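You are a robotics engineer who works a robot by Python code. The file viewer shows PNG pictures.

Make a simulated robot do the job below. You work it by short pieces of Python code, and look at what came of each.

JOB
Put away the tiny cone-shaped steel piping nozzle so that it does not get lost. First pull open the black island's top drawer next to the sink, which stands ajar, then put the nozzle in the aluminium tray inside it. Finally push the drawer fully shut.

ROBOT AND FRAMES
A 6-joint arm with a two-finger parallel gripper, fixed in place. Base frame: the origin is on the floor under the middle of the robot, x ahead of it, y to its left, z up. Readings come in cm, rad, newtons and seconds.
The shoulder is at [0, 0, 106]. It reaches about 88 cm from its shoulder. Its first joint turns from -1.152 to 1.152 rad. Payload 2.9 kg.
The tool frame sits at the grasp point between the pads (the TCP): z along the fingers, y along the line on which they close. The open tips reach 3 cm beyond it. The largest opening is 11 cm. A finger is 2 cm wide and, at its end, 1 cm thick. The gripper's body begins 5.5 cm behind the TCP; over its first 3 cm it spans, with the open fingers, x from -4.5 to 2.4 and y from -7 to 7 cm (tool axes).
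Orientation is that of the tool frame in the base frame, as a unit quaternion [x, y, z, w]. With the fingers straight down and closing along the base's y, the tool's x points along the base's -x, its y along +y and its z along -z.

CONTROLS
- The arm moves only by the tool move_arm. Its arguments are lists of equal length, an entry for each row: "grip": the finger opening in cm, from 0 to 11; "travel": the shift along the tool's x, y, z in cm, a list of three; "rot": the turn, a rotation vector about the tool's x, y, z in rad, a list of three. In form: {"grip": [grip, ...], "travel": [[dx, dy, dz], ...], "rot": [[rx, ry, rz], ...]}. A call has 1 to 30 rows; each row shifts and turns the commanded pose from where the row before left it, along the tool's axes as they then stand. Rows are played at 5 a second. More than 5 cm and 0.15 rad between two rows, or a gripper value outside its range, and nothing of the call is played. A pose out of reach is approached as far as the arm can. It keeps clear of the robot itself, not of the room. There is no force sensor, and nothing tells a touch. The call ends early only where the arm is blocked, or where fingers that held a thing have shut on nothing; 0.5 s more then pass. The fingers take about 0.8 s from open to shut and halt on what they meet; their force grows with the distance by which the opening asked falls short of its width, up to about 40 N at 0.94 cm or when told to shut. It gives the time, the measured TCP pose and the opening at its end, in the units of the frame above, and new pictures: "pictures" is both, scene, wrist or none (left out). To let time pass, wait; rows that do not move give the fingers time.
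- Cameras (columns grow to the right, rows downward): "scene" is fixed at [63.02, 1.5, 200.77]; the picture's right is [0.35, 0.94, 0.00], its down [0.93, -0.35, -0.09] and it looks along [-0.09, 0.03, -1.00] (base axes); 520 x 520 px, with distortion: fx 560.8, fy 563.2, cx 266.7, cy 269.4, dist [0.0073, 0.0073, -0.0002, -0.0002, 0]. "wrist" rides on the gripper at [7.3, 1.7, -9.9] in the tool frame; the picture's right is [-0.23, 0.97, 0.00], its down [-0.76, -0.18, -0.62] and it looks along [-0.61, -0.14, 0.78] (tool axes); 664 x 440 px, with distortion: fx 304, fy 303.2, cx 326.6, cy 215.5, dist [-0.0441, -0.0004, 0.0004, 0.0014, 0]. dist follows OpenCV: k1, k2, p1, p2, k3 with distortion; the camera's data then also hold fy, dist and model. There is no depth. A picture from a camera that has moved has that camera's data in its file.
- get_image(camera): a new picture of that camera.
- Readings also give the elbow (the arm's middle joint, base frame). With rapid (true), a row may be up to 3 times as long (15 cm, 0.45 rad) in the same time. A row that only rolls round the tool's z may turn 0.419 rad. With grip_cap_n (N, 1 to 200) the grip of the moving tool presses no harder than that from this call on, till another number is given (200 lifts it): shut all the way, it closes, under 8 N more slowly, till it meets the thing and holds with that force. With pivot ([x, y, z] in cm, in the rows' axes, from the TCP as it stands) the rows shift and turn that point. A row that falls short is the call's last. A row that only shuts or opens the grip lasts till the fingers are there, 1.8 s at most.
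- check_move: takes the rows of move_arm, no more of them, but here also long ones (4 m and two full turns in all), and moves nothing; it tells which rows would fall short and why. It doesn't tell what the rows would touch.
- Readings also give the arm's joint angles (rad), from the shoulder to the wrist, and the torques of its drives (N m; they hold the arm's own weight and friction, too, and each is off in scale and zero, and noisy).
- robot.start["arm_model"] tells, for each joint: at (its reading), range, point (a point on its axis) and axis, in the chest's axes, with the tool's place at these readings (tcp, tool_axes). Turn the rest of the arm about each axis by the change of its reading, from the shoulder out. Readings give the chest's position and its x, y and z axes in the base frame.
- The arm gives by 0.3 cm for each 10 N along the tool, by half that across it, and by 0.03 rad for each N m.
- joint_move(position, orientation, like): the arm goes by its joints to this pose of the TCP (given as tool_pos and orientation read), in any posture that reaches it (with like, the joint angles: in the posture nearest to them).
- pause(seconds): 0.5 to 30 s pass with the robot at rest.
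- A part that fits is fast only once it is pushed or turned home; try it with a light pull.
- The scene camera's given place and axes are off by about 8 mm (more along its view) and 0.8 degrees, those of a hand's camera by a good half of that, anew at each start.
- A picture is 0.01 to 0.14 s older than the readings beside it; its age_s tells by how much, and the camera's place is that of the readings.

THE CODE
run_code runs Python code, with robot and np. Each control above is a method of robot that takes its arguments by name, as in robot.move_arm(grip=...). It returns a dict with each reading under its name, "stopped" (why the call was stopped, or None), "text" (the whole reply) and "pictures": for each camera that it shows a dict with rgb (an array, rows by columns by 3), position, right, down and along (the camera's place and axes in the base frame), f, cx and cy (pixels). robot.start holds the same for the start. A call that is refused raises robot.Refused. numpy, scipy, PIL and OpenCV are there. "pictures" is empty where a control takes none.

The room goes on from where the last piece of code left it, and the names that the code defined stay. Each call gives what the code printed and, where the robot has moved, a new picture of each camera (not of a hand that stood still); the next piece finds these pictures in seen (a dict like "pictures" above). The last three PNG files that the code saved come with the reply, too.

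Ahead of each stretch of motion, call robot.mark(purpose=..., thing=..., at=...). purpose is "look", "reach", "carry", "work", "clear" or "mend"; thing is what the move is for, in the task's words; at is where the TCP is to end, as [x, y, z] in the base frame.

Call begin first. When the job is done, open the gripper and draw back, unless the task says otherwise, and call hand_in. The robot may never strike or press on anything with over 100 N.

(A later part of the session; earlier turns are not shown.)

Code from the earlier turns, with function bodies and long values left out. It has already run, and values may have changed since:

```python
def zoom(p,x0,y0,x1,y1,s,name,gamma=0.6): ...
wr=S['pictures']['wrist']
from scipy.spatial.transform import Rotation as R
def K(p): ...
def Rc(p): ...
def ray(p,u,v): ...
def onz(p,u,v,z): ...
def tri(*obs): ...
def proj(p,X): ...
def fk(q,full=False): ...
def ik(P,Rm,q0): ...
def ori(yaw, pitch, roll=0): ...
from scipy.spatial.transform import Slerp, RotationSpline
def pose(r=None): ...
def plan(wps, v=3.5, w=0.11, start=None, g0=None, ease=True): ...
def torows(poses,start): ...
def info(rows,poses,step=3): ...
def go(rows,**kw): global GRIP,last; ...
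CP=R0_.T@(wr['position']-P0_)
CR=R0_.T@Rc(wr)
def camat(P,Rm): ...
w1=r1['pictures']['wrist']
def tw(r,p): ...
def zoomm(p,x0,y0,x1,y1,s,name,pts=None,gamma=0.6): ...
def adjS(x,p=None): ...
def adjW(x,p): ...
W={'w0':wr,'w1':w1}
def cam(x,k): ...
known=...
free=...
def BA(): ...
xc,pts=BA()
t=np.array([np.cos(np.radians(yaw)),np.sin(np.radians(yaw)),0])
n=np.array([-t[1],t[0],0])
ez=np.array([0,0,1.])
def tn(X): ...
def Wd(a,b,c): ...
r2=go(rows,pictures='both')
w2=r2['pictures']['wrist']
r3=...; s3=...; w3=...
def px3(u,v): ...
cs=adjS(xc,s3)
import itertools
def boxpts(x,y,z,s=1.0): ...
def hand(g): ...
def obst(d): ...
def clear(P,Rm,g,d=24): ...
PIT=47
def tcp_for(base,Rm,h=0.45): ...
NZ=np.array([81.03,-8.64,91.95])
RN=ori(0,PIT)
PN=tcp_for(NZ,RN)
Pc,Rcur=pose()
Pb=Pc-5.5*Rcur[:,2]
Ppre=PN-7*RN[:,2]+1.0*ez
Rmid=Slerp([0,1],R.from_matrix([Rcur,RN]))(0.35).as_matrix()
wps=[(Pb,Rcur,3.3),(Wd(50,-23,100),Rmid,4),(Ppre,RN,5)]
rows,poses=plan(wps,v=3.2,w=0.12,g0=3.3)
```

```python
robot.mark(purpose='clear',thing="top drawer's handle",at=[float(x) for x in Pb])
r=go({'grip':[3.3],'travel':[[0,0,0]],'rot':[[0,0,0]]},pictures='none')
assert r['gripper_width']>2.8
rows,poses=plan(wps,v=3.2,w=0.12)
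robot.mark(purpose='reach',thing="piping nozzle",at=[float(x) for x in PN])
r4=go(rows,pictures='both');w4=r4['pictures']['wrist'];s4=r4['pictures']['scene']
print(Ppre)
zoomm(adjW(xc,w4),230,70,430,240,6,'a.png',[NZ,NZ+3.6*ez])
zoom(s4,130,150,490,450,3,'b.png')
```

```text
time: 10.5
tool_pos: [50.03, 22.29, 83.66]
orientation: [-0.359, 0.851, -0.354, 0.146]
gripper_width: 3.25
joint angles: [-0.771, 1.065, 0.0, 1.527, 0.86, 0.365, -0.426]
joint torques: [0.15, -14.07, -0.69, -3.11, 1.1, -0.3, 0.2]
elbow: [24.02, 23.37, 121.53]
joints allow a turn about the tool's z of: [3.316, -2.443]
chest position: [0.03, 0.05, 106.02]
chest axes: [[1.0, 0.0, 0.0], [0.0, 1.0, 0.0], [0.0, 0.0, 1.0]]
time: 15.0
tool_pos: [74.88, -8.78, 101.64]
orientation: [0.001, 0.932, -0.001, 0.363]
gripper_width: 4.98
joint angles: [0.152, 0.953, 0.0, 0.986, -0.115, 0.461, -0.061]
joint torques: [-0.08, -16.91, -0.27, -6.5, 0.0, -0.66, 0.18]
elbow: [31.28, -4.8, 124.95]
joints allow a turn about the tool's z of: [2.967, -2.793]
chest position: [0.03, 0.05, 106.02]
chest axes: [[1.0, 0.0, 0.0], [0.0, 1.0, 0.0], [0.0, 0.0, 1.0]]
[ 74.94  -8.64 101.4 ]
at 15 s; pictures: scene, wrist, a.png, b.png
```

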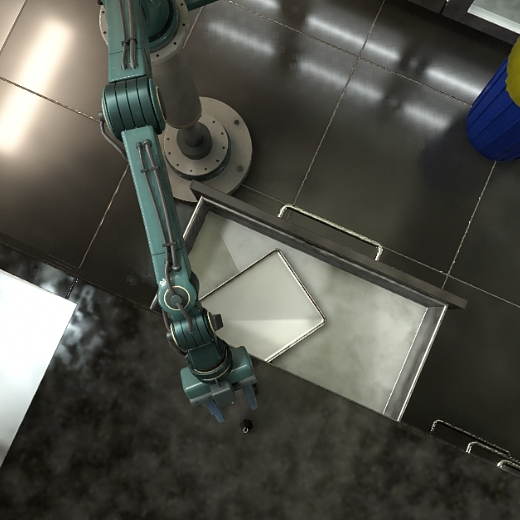

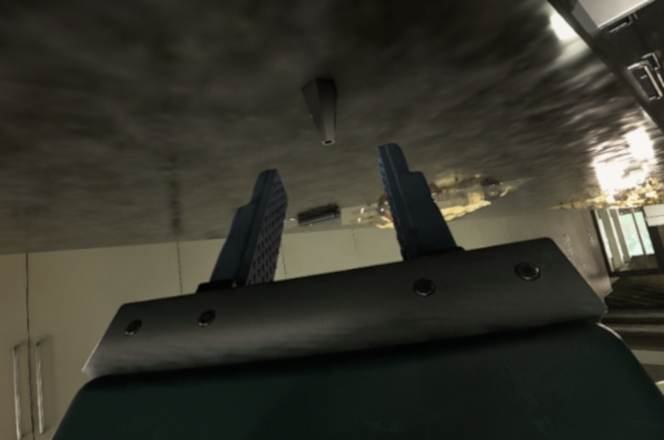

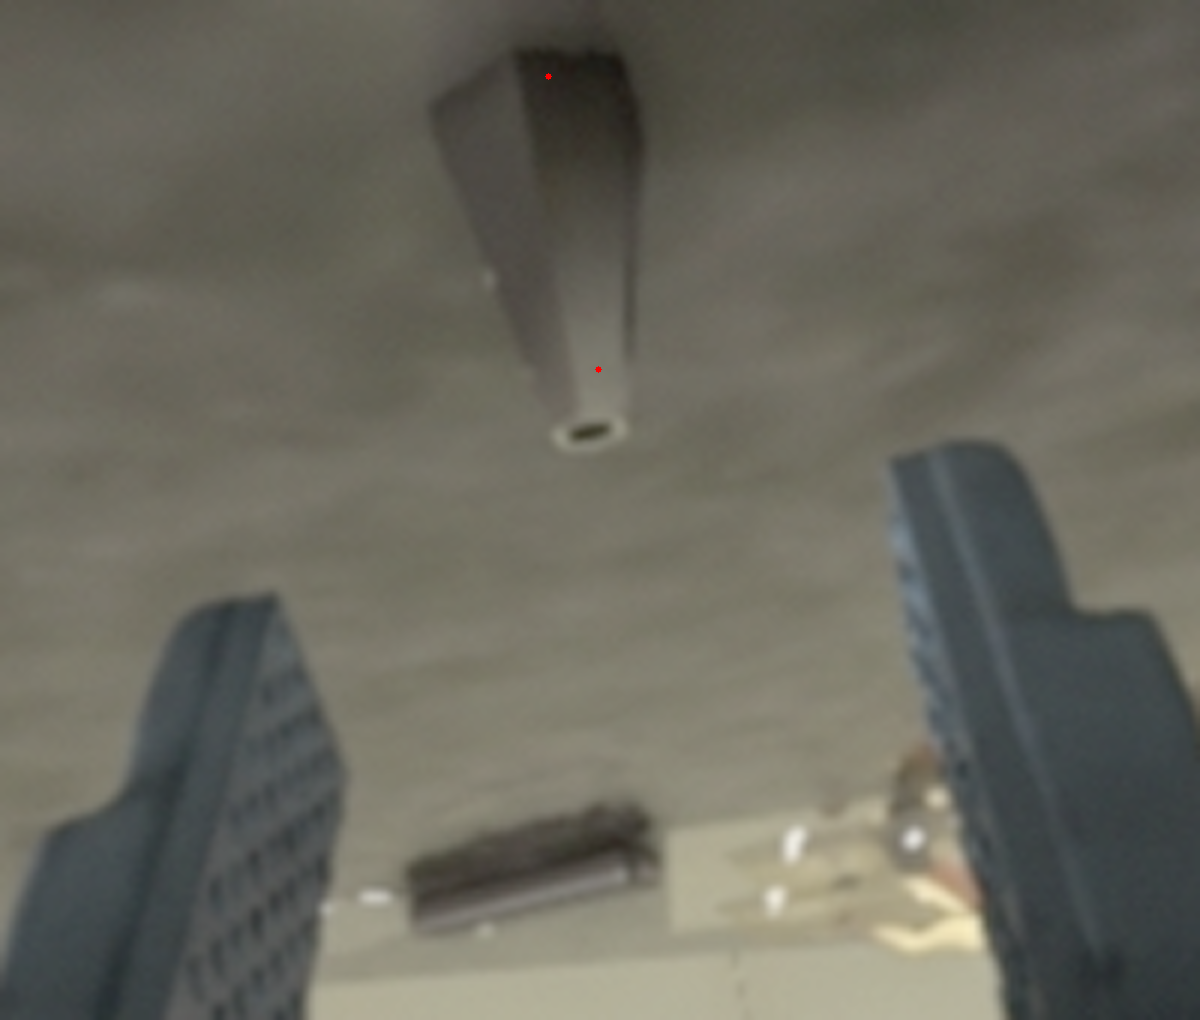

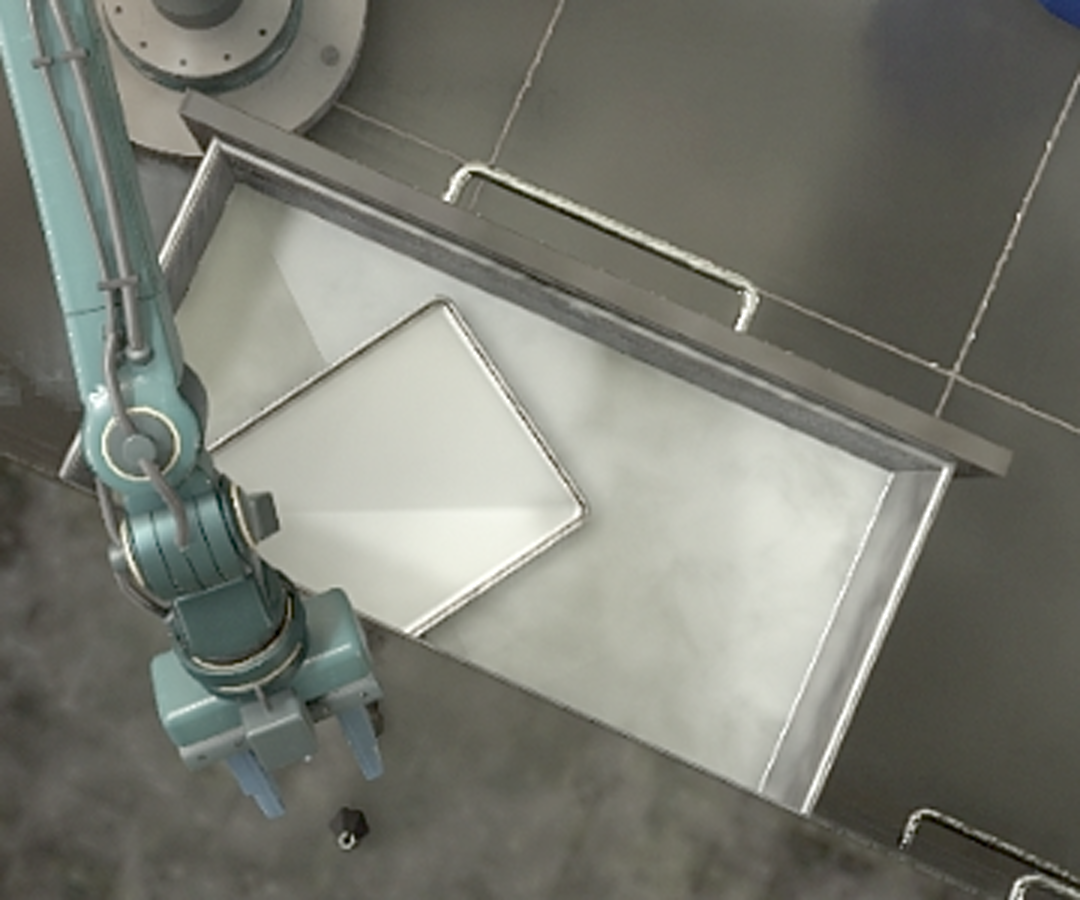

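```python
W.update(w2=w2,w3=w3,w4=w4)
def pz(x0,y0,s,u,v): return (x0+u/s-.5,y0+v/s-.5)
known=known[:5]+[
 ('s',tw(r2,[0,-1.7-0.7,2.9]),pz(220,240,7,441,725),0.8),
 ('s',tw(r3,[0,-0.58-0.7,2.9]),pz(130,150,3,601,254),1.0),
 ('s',tw(r4,[-1,-2.49-0.45,2.95]),pz(130,150,3,275,815),1.0),
 ('s',tw(r4,[-1,2.49+0.45,2.95]),pz(130,150,3,374,777),1.0),
 ('w4',tw(r4,[1,-2.49,3]),pz(230,70,6,276,592),1.5),('w4',tw(r4,[-1,-2.49,3]),pz(230,70,6,347,770),1.5),('w4',tw(r4,[1,2.49,3]),pz(230,70,6,889,461),1.5)]
free['nt']=([81,-8.7,96],[('s',*pz(226,407,20,392,465)),('w1',136.3,133.7),('w2',*pz(0,170,10,157,459)),('w3',*pz(0,110,10,243,447)),('w4',*pz(230,70,6,590,432))],None)
free['nb']=([81,-8.7,92],[('s',*pz(226,407,20,408,372)),('w1',168.5,118.8),('w4',*pz(230,70,6,538,122))],None)
free['h3']=([81,7,35],[('w1',466,63.5),('w2',488.5,83)],None)
free['h2']=([78,10,60],[('w1',405,126.5),('w2',418,175)],None)
xc,pts=BA()
zoomm(adjW(xc,w4),230,70,430,240,6,'a.png',[pts['nb'],pts['nt']])
zoomm(adjS(xc,s4),190,380,280,450,12,'b.png',np.r_[[pts['nb'],pts['nt']],tw(r4,[[x,y,3] for x in(-1,1) for y in(-3.49,-2.49,2.49,3.49)])])
```

```text
cam [ 0.04  0.73 -1.51] [-0.31 -0.67 -0.38] [-0.1  -0.11 -0.83] [-0.39 -0.2   0.12]
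res [ 0.2   0.42  0.31 -0.62  1.79  1.12  1.54  1.42  0.24  1.71  0.48 -0.39
 -0.18 -0.62  0.78  0.2  -0.5   0.61 -0.15 -1.39  0.02 -0.38 -3.   -0.67
  0.48 -0.23 -0.54  0.24  0.05 -0.05 -0.06  0.04  0.   -0.   -0.01  0.
 -0.5   0.13  1.16  0.24 -0.07  0.27 -0.09 -0.12 -0.17 -2.11  0.24  0.46
  0.82  0.    0.08 -0.55  1.8   0.47 -1.   -1.27 -0.11  0.31 -0.23 -0.2
  0.39 -0.67  0.66 -0.01 -0.67 -0.19  0.26  0.15 -0.2   0.76 -0.16 -0.5
  0.11]
sink [ 48.54 -30.7   92.86]
fo [ 49.42 -19.18  87.92]
fi [ 50.56 -20.28  88.14]
tile [73.06 67.12 -0.01]
hc [75.4  12.29 82.67]
hp [78.4   9.8  82.79]
nt [81.1  -8.93 96.  ]
nb [81.06 -8.94 92.13]
h3 [81.89  5.56 40.13]
h2 [79.87  8.4  65.98]
at 15 s; pictures: a.png, b.png
```

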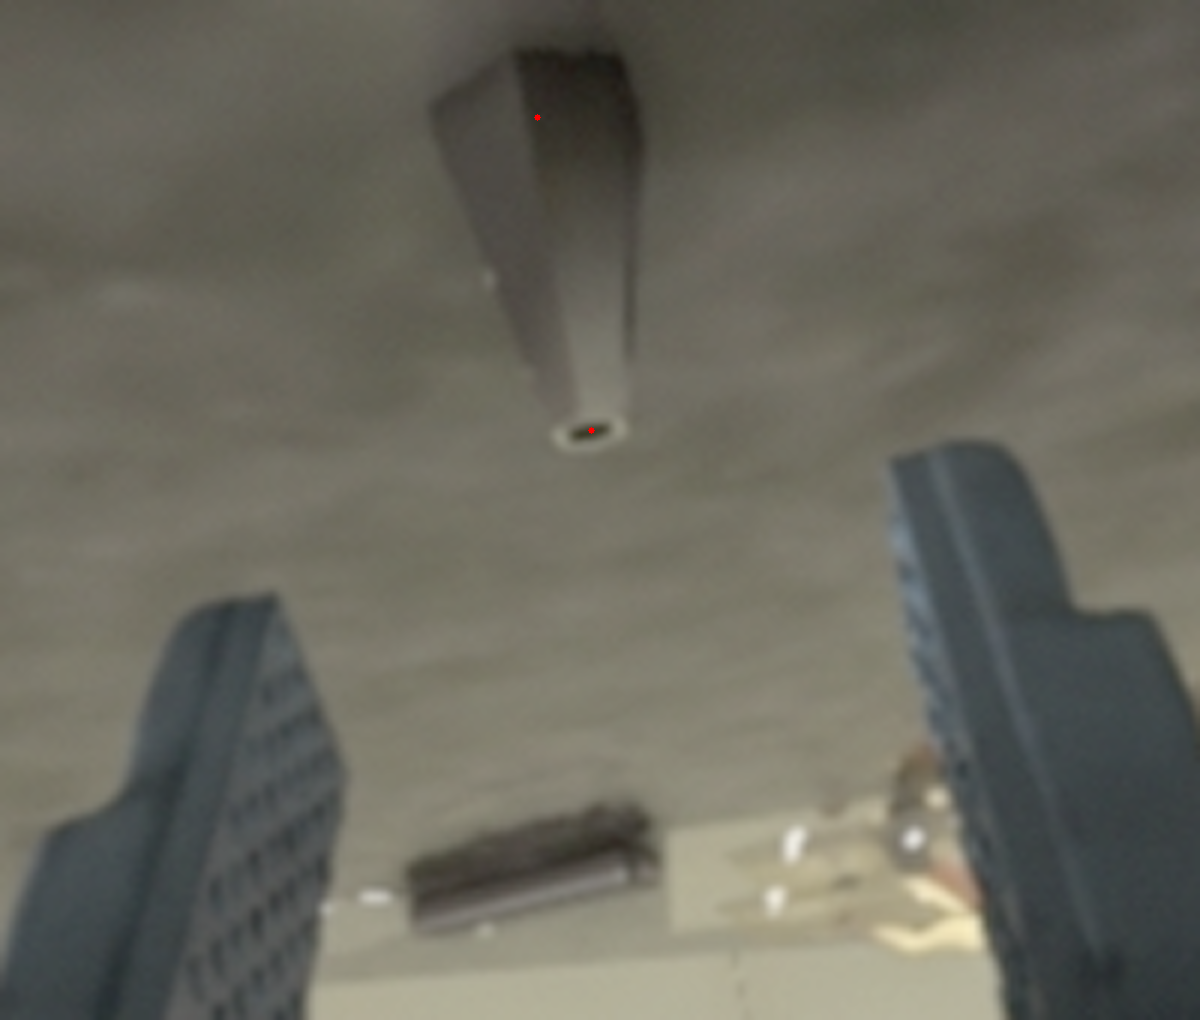

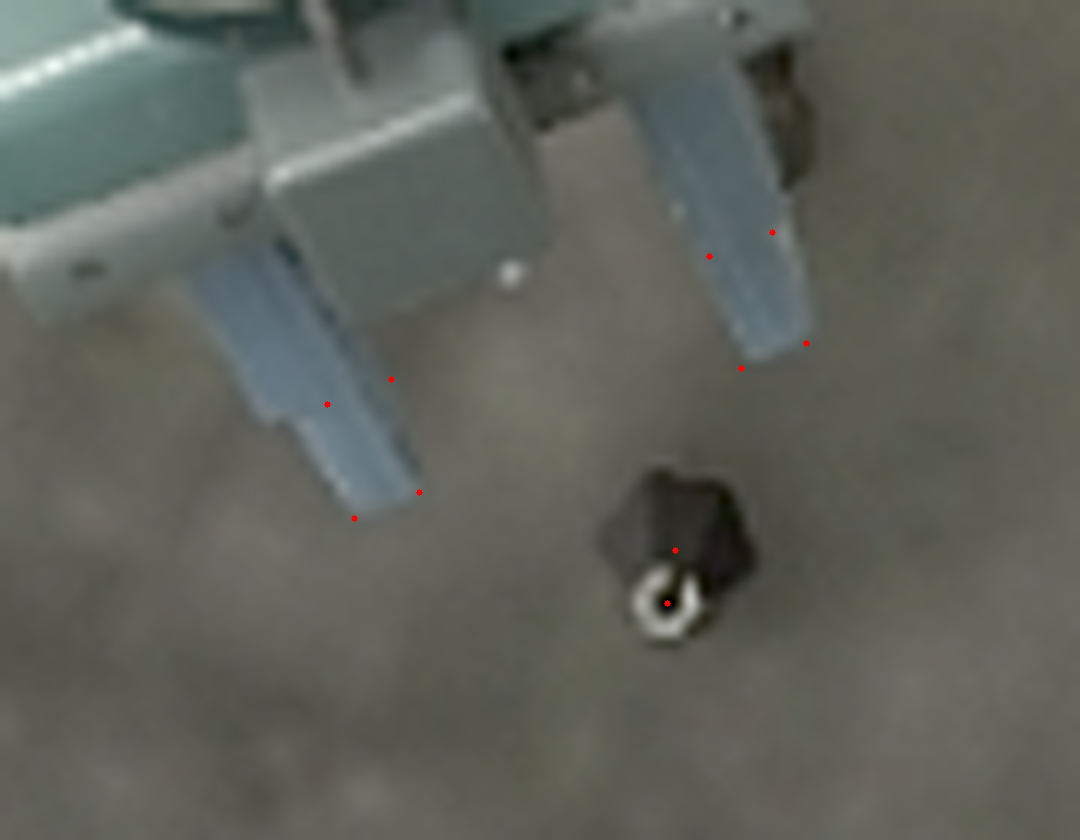

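```python
NZ=np.array([81.15,-8.93,92.13]);RN=ori(0,PIT);PN=tcp_for(NZ,RN,0.5)
rows,poses=plan([(PN,RN,4.2)],v=1.8);info(rows,poses)
robot.mark(purpose='reach',thing="piping nozzle",at=[float(x) for x in PN])
r5=go(rows,pictures='both');w5=r5['pictures']['wrist'];s5=r5['pictures']['scene']
print(PN)
zoomm(adjW(xc,w5),230,90,430,260,6,'a.png',[pts['nb'],pts['nt']])
zoomm(adjS(xc,s5),200,390,290,460,12,'b.png',tw(r5,[[x,y,3] for x in(-1,1) for y in(-2.1,2.1)]))
```

```text
rows 7 max 1.58 0.002
0 [ 75.18  -8.79 101.27] [ 0.15  0.97  0.    0.96 -0.11  0.47 -0.06] 0.0 5.0
3 [77.85 -8.87 97.96] [ 0.15  1.11  0.    0.78 -0.11  0.51 -0.05] 0.0 4.5
6 [79.84 -8.93 95.51] [ 0.14  1.25  0.    0.57 -0.12  0.58 -0.04] 0.0 4.2
time: 16.7
tool_pos: [79.9, -8.85, 95.33]
orientation: [0.001, 0.93, 0.002, 0.369]
gripper_width: 4.37
joint angles: [0.145, 1.239, 0.0, 0.593, -0.12, 0.555, -0.04]
joint torques: [0.27, -18.21, -0.01, -6.28, -0.04, -0.79, 0.17]
elbow: [35.14, -5.23, 114.99]
joints allow a turn about the tool's z of: [2.967, -2.967]
chest position: [0.03, 0.05, 106.02]
chest axes: [[1.0, 0.0, 0.0], [0.0, 1.0, 0.0], [0.0, 0.0, 1.0]]
[79.84 -8.93 95.51]
at 17 s; pictures: scene, wrist, a.png, b.png
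```

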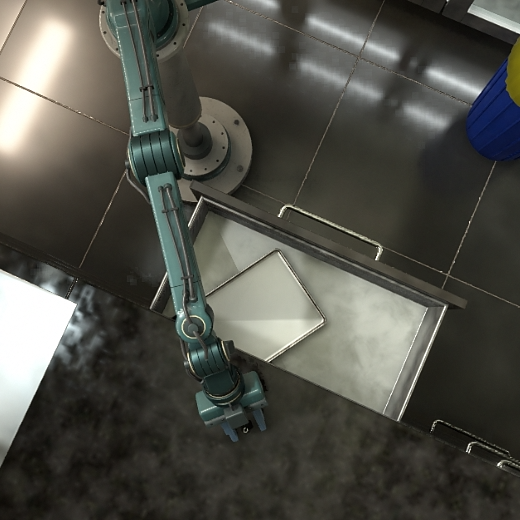

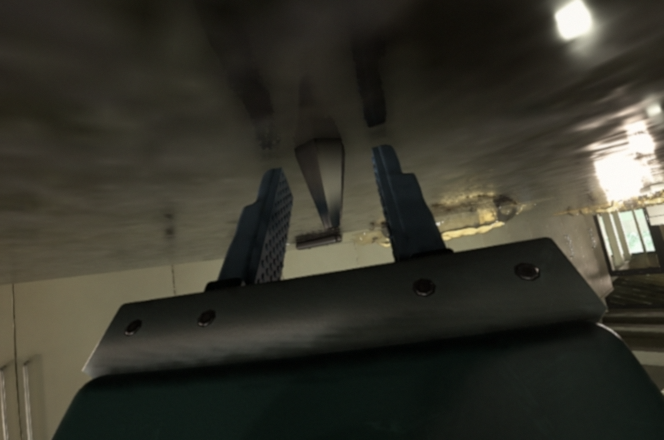

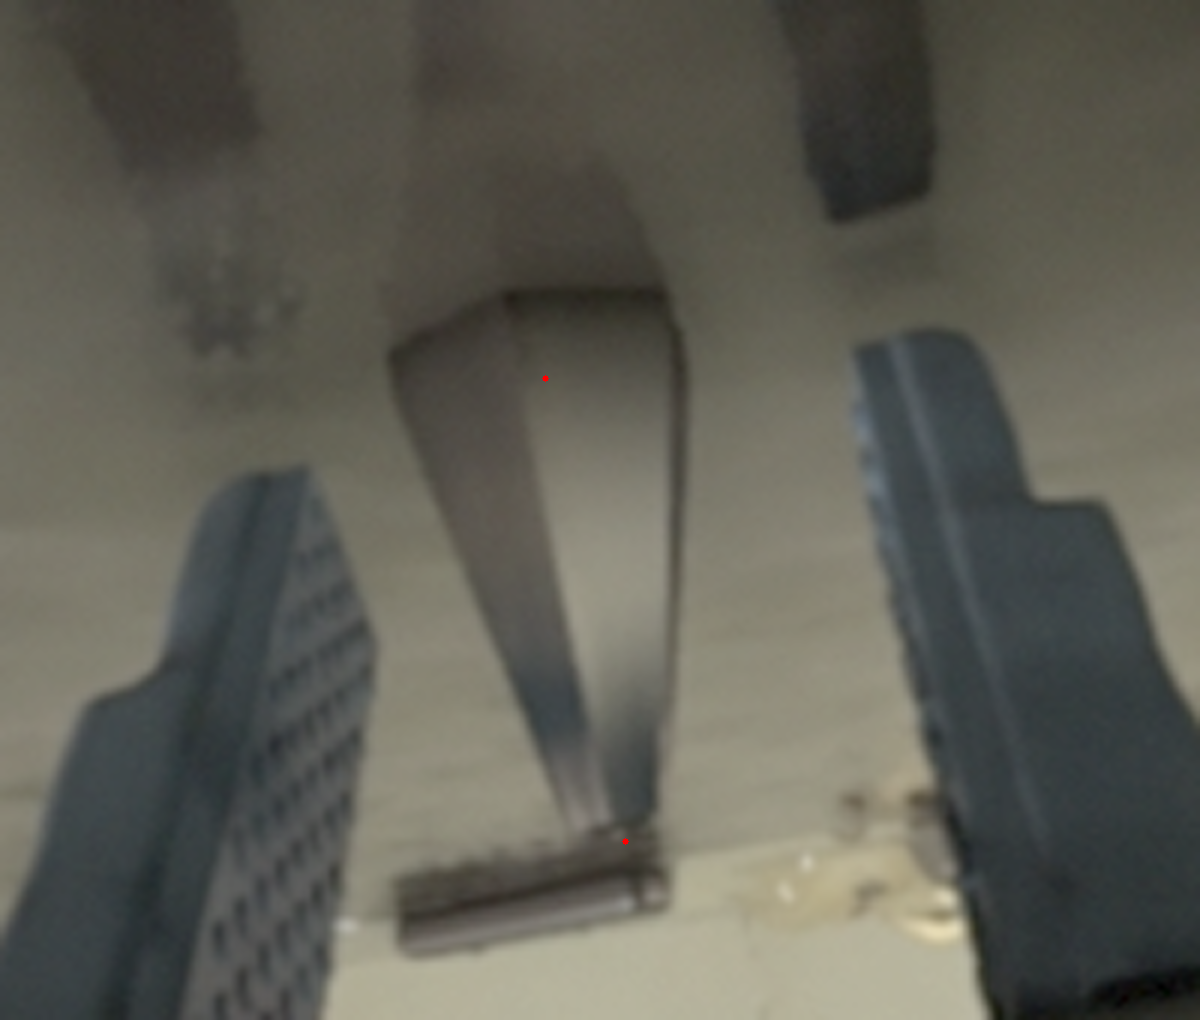

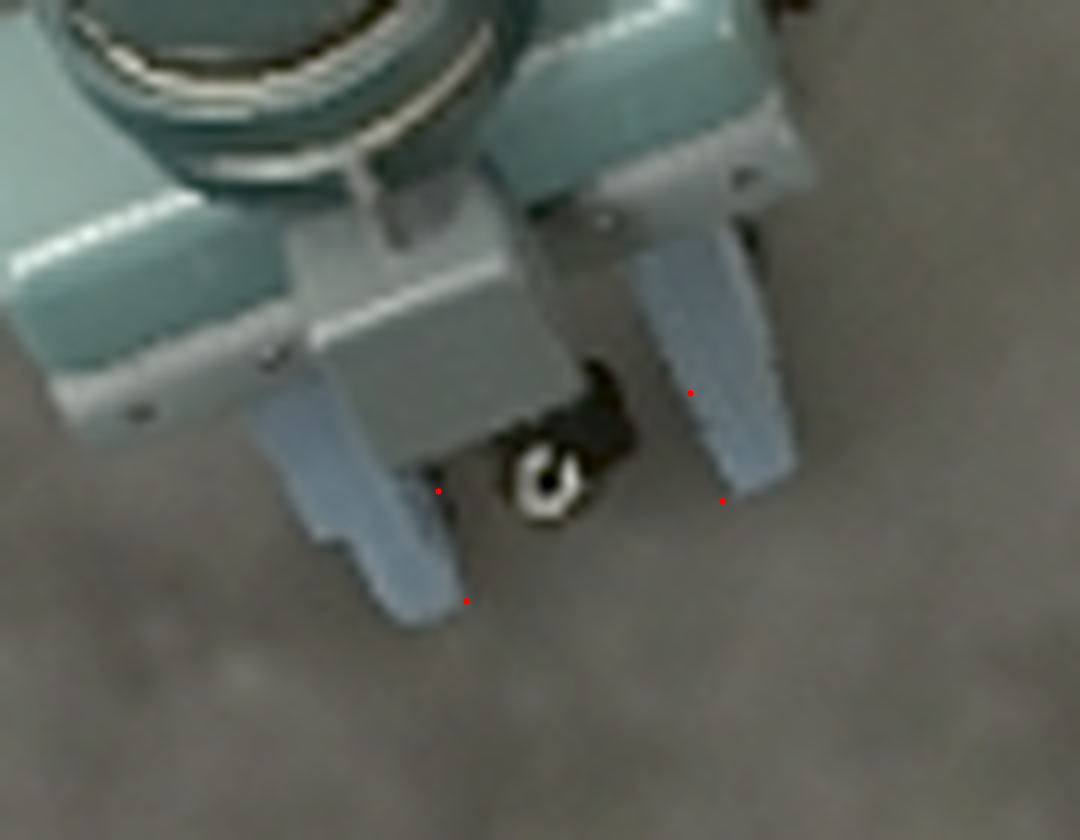

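```python
r6=go({'grip':[0],'travel':[[0,0,0]],'rot':[[0,0,0]]},grip_cap_n=14,pictures='both');w6=r6['pictures']['wrist'];s6=r6['pictures']['scene']
zoomm(adjW(xc,w6),230,90,430,260,6,'a.png',[pts['nb'],pts['nt']])
cs=adjS(xc,s3)
print('box corner',tn(tri((cs,152,303.5),(adjW(xc,wr),379,139))[0]))
for z in (86,): print('top',z,[tn(onz(cs,*px3(*q),z)) for q in [(220,149),(942,471),(70,477),(803,810)]])
for z in (76,74): print('bot',z,[tn(onz(cs,*px3(*q),z)) for q in [(235,182),(892,474),(97,490),(760,790)]])
for z in (77,): print('tray',z,[tn(onz(cs,*px3(*q),z)) for q in [(441,299),(588,513),(128,503),(418,636)]])
print('edge',tn(onz(cs,150,309,92.1)),tn(onz(cs,430,435,92.1)))
```

```text
time: 19.0
tool_pos: [79.77, -8.77, 95.18]
orientation: [0.001, 0.93, 0.002, 0.369]
gripper_width: 2.04
joint angles: [0.145, 1.243, 0.0, 0.59, -0.12, 0.557, -0.04]
joint torques: [0.23, -19.03, -0.76, -6.09, 0.01, -0.84, 0.09]
elbow: [35.37, -5.22, 115.09]
joints allow a turn about the tool's z of: [2.967, -2.967]
chest position: [0.03, 0.05, 106.02]
chest axes: [[1.0, 0.0, 0.0], [0.0, 1.0, 0.0], [0.0, 0.0, 1.0]]
box corner [ 23.6  -51.05  85.88]
top 86 [array([ 24.45, -27.42,  86.  ]), array([ 77.77, -27.9 ,  86.  ]), array([ 24.31, -51.73,  86.  ]), array([ 77.77, -52.19,  86.  ])]
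bot 76 [array([ 24.59, -27.81,  76.  ]), array([ 77.34, -28.19,  76.  ]), array([ 24.61, -52.53,  76.  ]), array([ 77.23, -52.91,  76.  ])]
bot 74 [array([ 24.25, -27.56,  74.  ]), array([ 77.85, -27.95,  74.  ]), array([ 24.26, -52.68,  74.  ]), array([ 77.74, -53.07,  74.  ])]
tray 77 [array([ 42.07, -29.77,  77.  ]), array([ 58.02, -39.72,  77.  ]), array([ 27.22, -52.41,  77.  ]), array([ 50.26, -52.7 ,  77.  ])]
edge [ 24.97 -51.57  92.1 ] [ 82.71 -51.86  92.1 ]
at 19 s; pictures: scene, wrist, a.png
```

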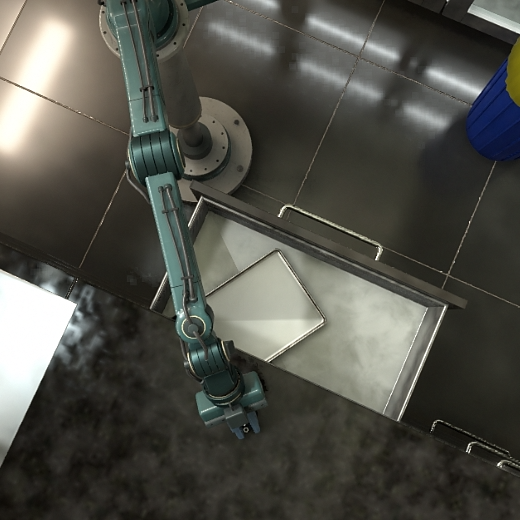

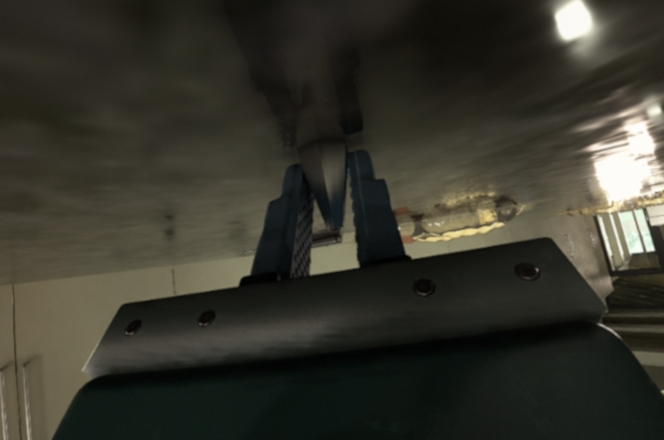

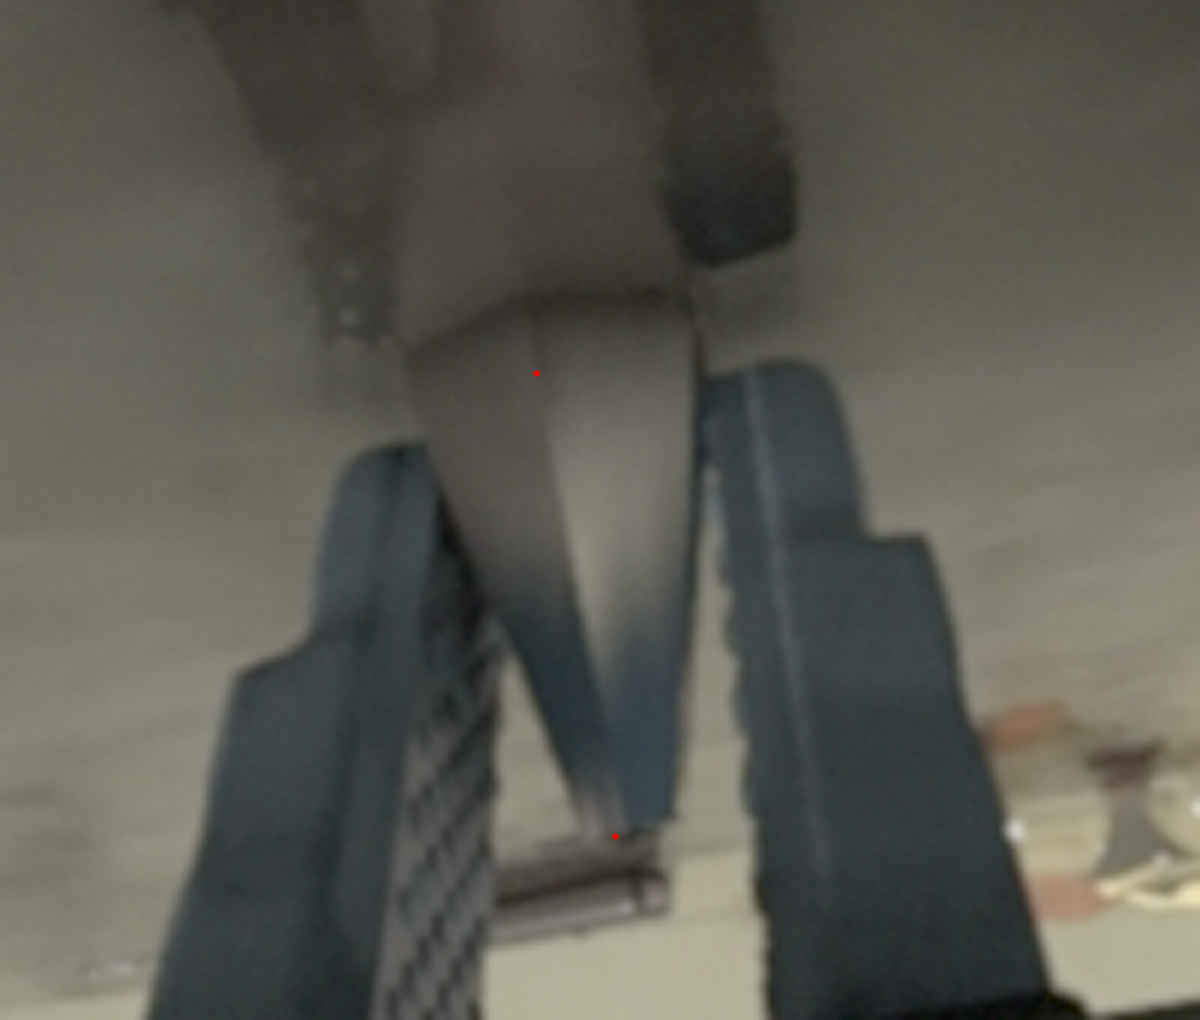

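```python
Pc,Rcur=pose()
OFF=Rcur.T@(np.array([81.1,-8.77,92.05])-Pc);print('foot in tool',OFF)
RP=R.from_euler('z',25,degrees=True).as_matrix()@Rcur
def tcp_foot(F,Rm): return F-Rm@OFF
Rm1=R.from_euler('z',2,degrees=True).as_matrix()@Rcur
Rm2=R.from_euler('z',22,degrees=True).as_matrix()@Rcur
wps=[(Pc+np.array([-1.5,0.5,3.5]),Rm1,0),(tcp_foot(Wd(46.3,-43,94.5),Rm2),Rm2,0),(tcp_foot(Wd(46,-41.7,81.5),RP),RP,0)]
rows,poses=plan(wps,v=2.3,w=0.08);info(rows,poses)
cl=[clear(P,Rm,2.1) for P,Rm,g_ in poses]
for (P,Rm,g_),c in zip(poses,cl): print(tn(P+Rm@OFF),c)
if all(min(v[0] for v in c.values())>2.5 for c in cl[3:]):
    robot.mark(purpose='carry',thing="piping nozzle (into the aluminium tray)",at=[float(x) for x in tcp_foot(Wd(46,-41.7,75.3),RP)])
    r7=go(rows,pictures='both');w7=r7['pictures']['wrist'];s7=r7['pictures']['scene']
    zoom(w7,0,0,664,440,2,'a.png',0.7);zoom(s7,130,150,490,450,3,'b.png')
```

```text
foot in tool [ 1.18 -0.01  3.19]
rows 18 max 3.04 0.041
0 [79.55 -8.72 95.97] [ 0.15  1.22  0.    0.62 -0.13  0.55 -0.04] 0.0 0.0
3 [76.23 -7.23 98.66] [ 0.15  1.04  0.    0.92 -0.19  0.44 -0.09] 0.0 0.0
6 [69.18 -2.66 98.42] [ 0.13  0.83  0.    1.37 -0.24  0.22 -0.19] 0.0 0.0
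9 [62.99  1.65 97.92] [ 0.09  0.7   0.    1.65 -0.29  0.08 -0.29] 0.0 0.0
12 [61.37  2.69 95.72] [ 0.1   0.71  0.    1.71 -0.34  0.02 -0.36] 0.0 0.0
15 [60.82  3.   87.78] [ 0.1   0.87  0.    1.73 -0.36 -0.13 -0.45] 0.0 0.0
17 [60.78  3.02 84.63] [ 0.1   0.94  0.    1.72 -0.37 -0.18 -0.48] 0.0 0.0
[ 50.48 -63.79  92.84] {'fing': (1.1, 'counter'), 'body': (6.3, 'counter'), 'cam': (4.5, 'counter')}
[ 50.21 -63.23  94.69] {'fing': (2.9, 'counter'), 'body': (8.1, 'counter'), 'cam': (6.4, 'counter')}
[ 49.78 -62.13  95.55] {'fing': (3.8, 'counter'), 'body': (9.0, 'counter'), 'cam': (7.2, 'counter')}
[ 49.29 -60.3   95.53] {'fing': (3.8, 'counter'), 'body': (9.0, 'counter'), 'cam': (7.2, 'counter')}
[ 48.76 -57.83  95.47] {'fing': (3.7, 'counter'), 'body': (8.9, 'counter'), 'cam': (7.6, 'counter')}
[ 48.22 -54.96  95.4 ] {'fing': (3.6, 'counter'), 'body': (8.9, 'counter'), 'cam': (8.7, 'counter')}
[ 47.7  -51.94  95.29] {'fing': (3.5, 'counter'), 'body': (8.7, 'counter'), 'cam': (10.3, 'counter')}
[ 47.23 -49.    95.15] {'fing': (3.5, 'counter'), 'body': (8.6, 'counter'), 'cam': (12.1, 'counter')}
[ 46.82 -46.39  94.98] {'fing': (4.6, 'counter'), 'body': (8.7, 'counter'), 'cam': (13.9, 'counter')}
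[ 46.51 -44.36  94.79] {'fing': (6.1, 'counter'), 'body': (9.1, 'counter'), 'cam': (13.7, 'front')}
[ 46.33 -43.15  94.57] {'fing': (7.1, 'counter'), 'body': (9.3, 'counter'), 'cam': (13.2, 'front')}
[ 46.24 -42.73  94.04] {'fing': (7.2, 'counter'), 'body': (9.0, 'counter'), 'cam': (12.6, 'front')}
[ 46.16 -42.4   92.59] {'fing': (7.0, 'counter'), 'body': (8.0, 'counter'), 'cam': (11.2, 'front')}
[ 46.09 -42.12  90.4 ] {'fing': (6.9, 'counter'), 'body': (6.7, 'counter'), 'cam': (9.3, 'front')}
[ 46.04 -41.9   87.68] {'fing': (7.0, 'counter'), 'body': (5.6, 'counter'), 'cam': (7.3, 'front')}
[ 46.01 -41.76  84.65] {'fing': (7.1, 'counter'), 'body': (4.6, 'counter'), 'cam': (5.3, 'boxf')}
[ 46.   -41.71  82.44] {'fing': (7.4, 'floor'), 'body': (3.9, 'counter'), 'cam': (4.3, 'boxf')}
[ 46.  -41.7  81.5] {'fing': (6.5, 'floor'), 'body': (3.9, 'counter'), 'cam': (4.1, 'boxf')}
time: 23.0
tool_pos: [60.98, 3.01, 84.53]
orientation: [-0.201, 0.907, 0.081, 0.362]
gripper_width: 2.03
joint angles: [0.105, 0.946, 0.0, 1.714, -0.372, -0.187, -0.482]
joint torques: [0.59, -14.58, -0.54, -3.92, -0.56, -0.59, 0.2]
elbow: [31.45, -3.22, 125.02]
joints allow a turn about the tool's z of: [3.491, -2.443]
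chest position: [0.03, 0.05, 106.02]
chest axes: [[1.0, 0.0, 0.0], [0.0, 1.0, 0.0], [0.0, 0.0, 1.0]]
at 23 s; pictures: scene, wrist, a.png, b.png
```

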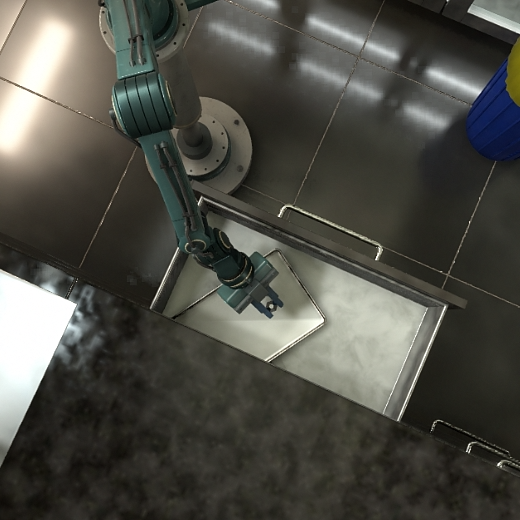

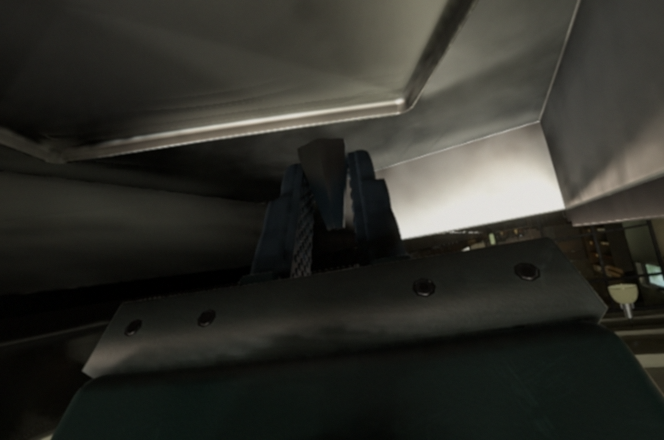

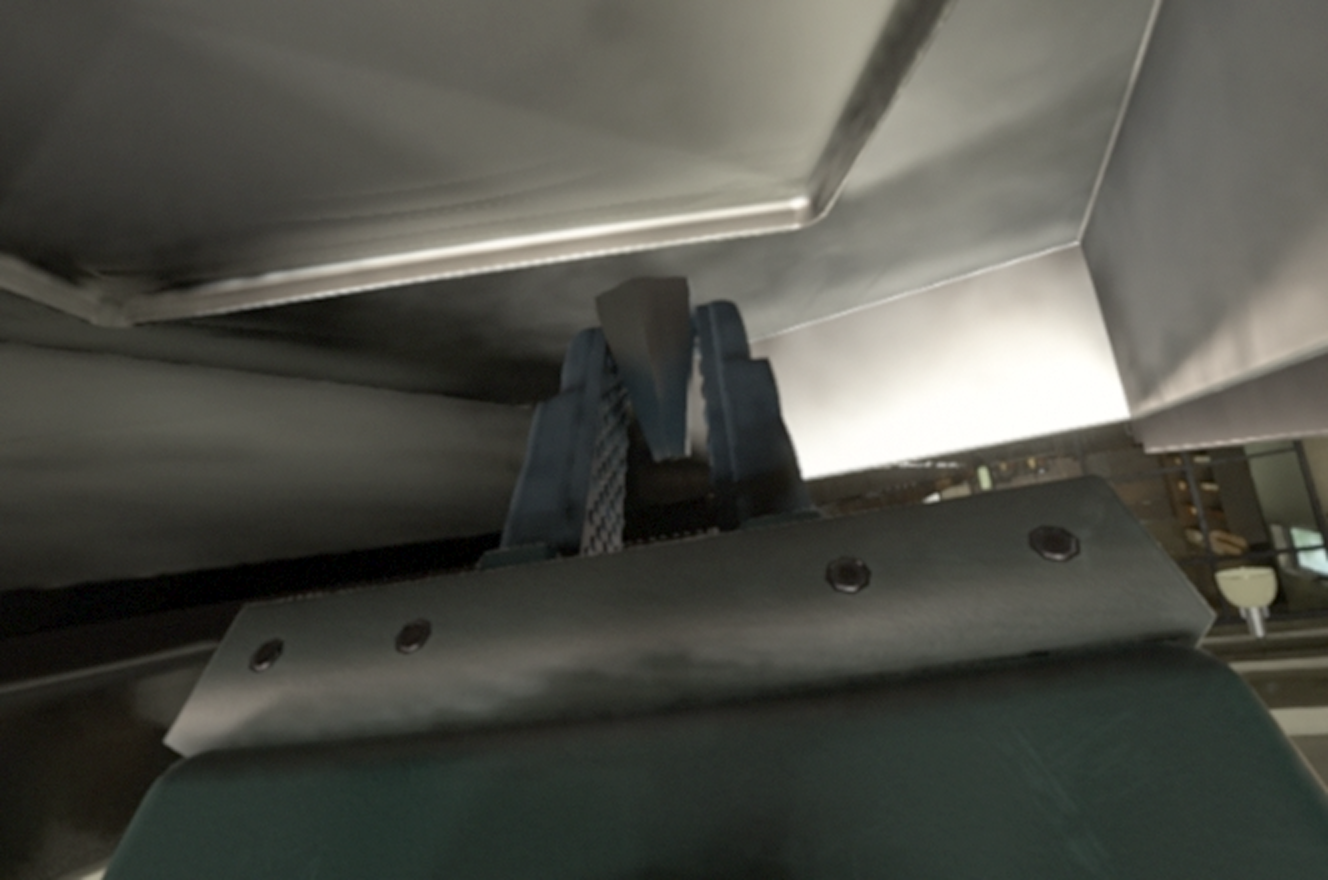

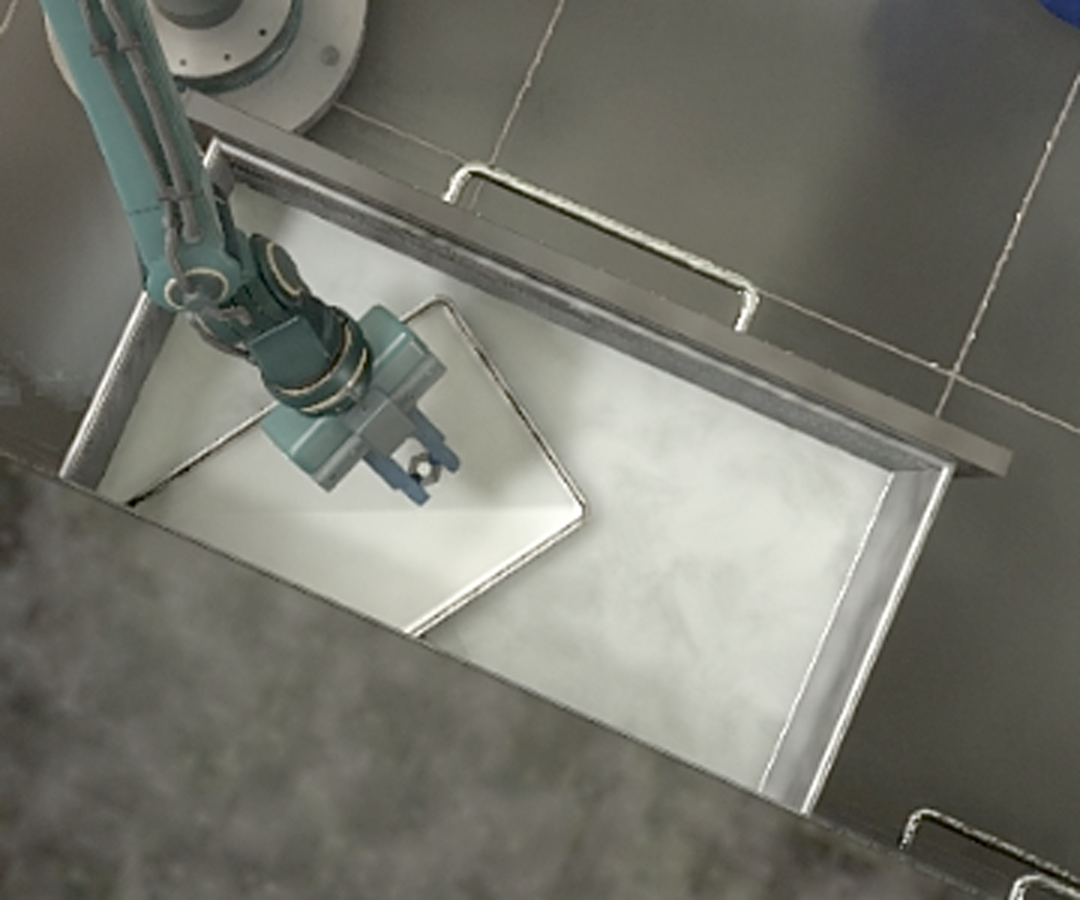

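```python
cw=adjW(xc,w7);cs=adjS(xc,s7)
for nm,a,b in [('floor corner',(892,474),(1080,243)),('top corner',(942,471),(1130,417)),('rim corner',(589,513),(816,222)),('tray floor corner',(577,512),(805,195))]:
    X,e=tri((cs,*px3(*a)),(cw,*pz(0,0,2,*b)));print(nm,tn(X),e)
zoom(w7,360,60,460,130,10,'a.png',0.7);zoom(s3,300,300,345,345,20,'b.png',1.5)
```

```text
floor corner [ 77.78 -27.91  74.24] [0.07, 0.07]
top corner [ 77.95 -27.79  85.36] [0.02, 0.02]
rim corner [ 58.22 -39.65  75.6 ] [0.0, 0.0]
tray floor corner [ 57.5  -39.81  74.61] [0.1, 0.1]
at 23 s; pictures: a.png, b.png
```

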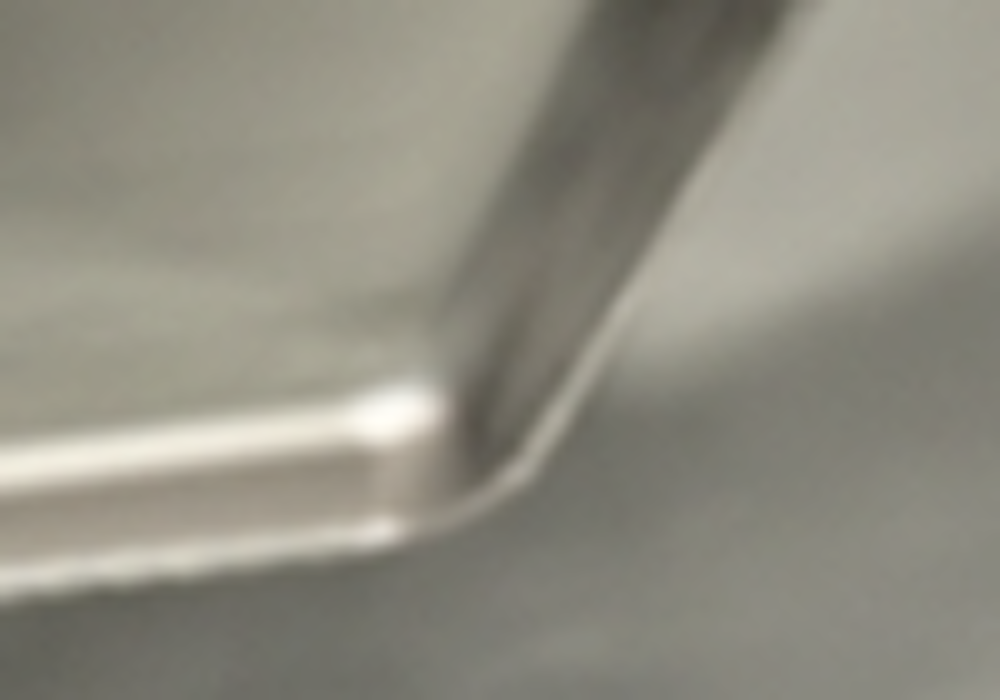

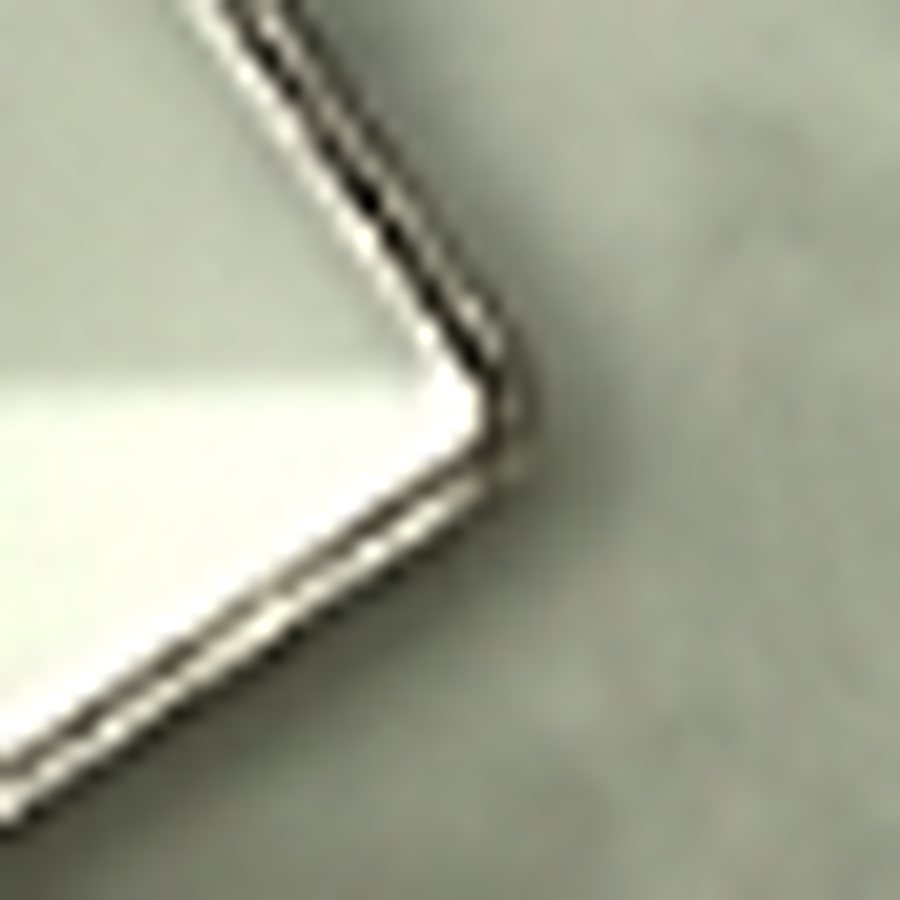

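```python
Pc,Rcur=pose()
F=Pc+Rcur@OFF;Pd=Pc+ez*(74.55-F[2]);print(F,Pd,clear(Pd,Rcur,4))
rows,poses=plan([(Pd,Rcur,0)],v=1.4)
robot.mark(purpose='carry',thing="piping nozzle (set down in the aluminium tray)",at=[float(x) for x in Pd])
r8=go(rows,pictures='both');w8=r8['pictures']['wrist'];s8=r8['pictures']['scene']
Pc,Rcur=pose();print(Pc+Rcur@OFF)
zoom(w8,230,70,430,240,6,'a.png')
```

```text
[62.2   3.57 81.41] [60.98  3.01 77.67] {'fing': (0.0, 'floor'), 'body': (4.5, 'boxf'), 'cam': (2.9, 'floor')}
time: 24.7
tool_pos: [61.06, 2.93, 77.89]
orientation: [-0.2, 0.907, 0.082, 0.361]
gripper_width: 2.03
joint angles: [0.106, 1.107, 0.0, 1.646, -0.38, -0.272, -0.518]
joint torques: [-0.02, -14.98, -0.36, -3.08, -0.6, -0.65, 0.18]
elbow: [33.85, -3.61, 119.79]
joints allow a turn about the tool's z of: [3.491, -2.443]
chest position: [0.03, 0.05, 106.02]
chest axes: [[1.0, 0.0, 0.0], [0.0, 1.0, 0.0], [0.0, 0.0, 1.0]]
[62.27  3.5  74.76]
at 25 s; pictures: scene, wrist, a.png
```

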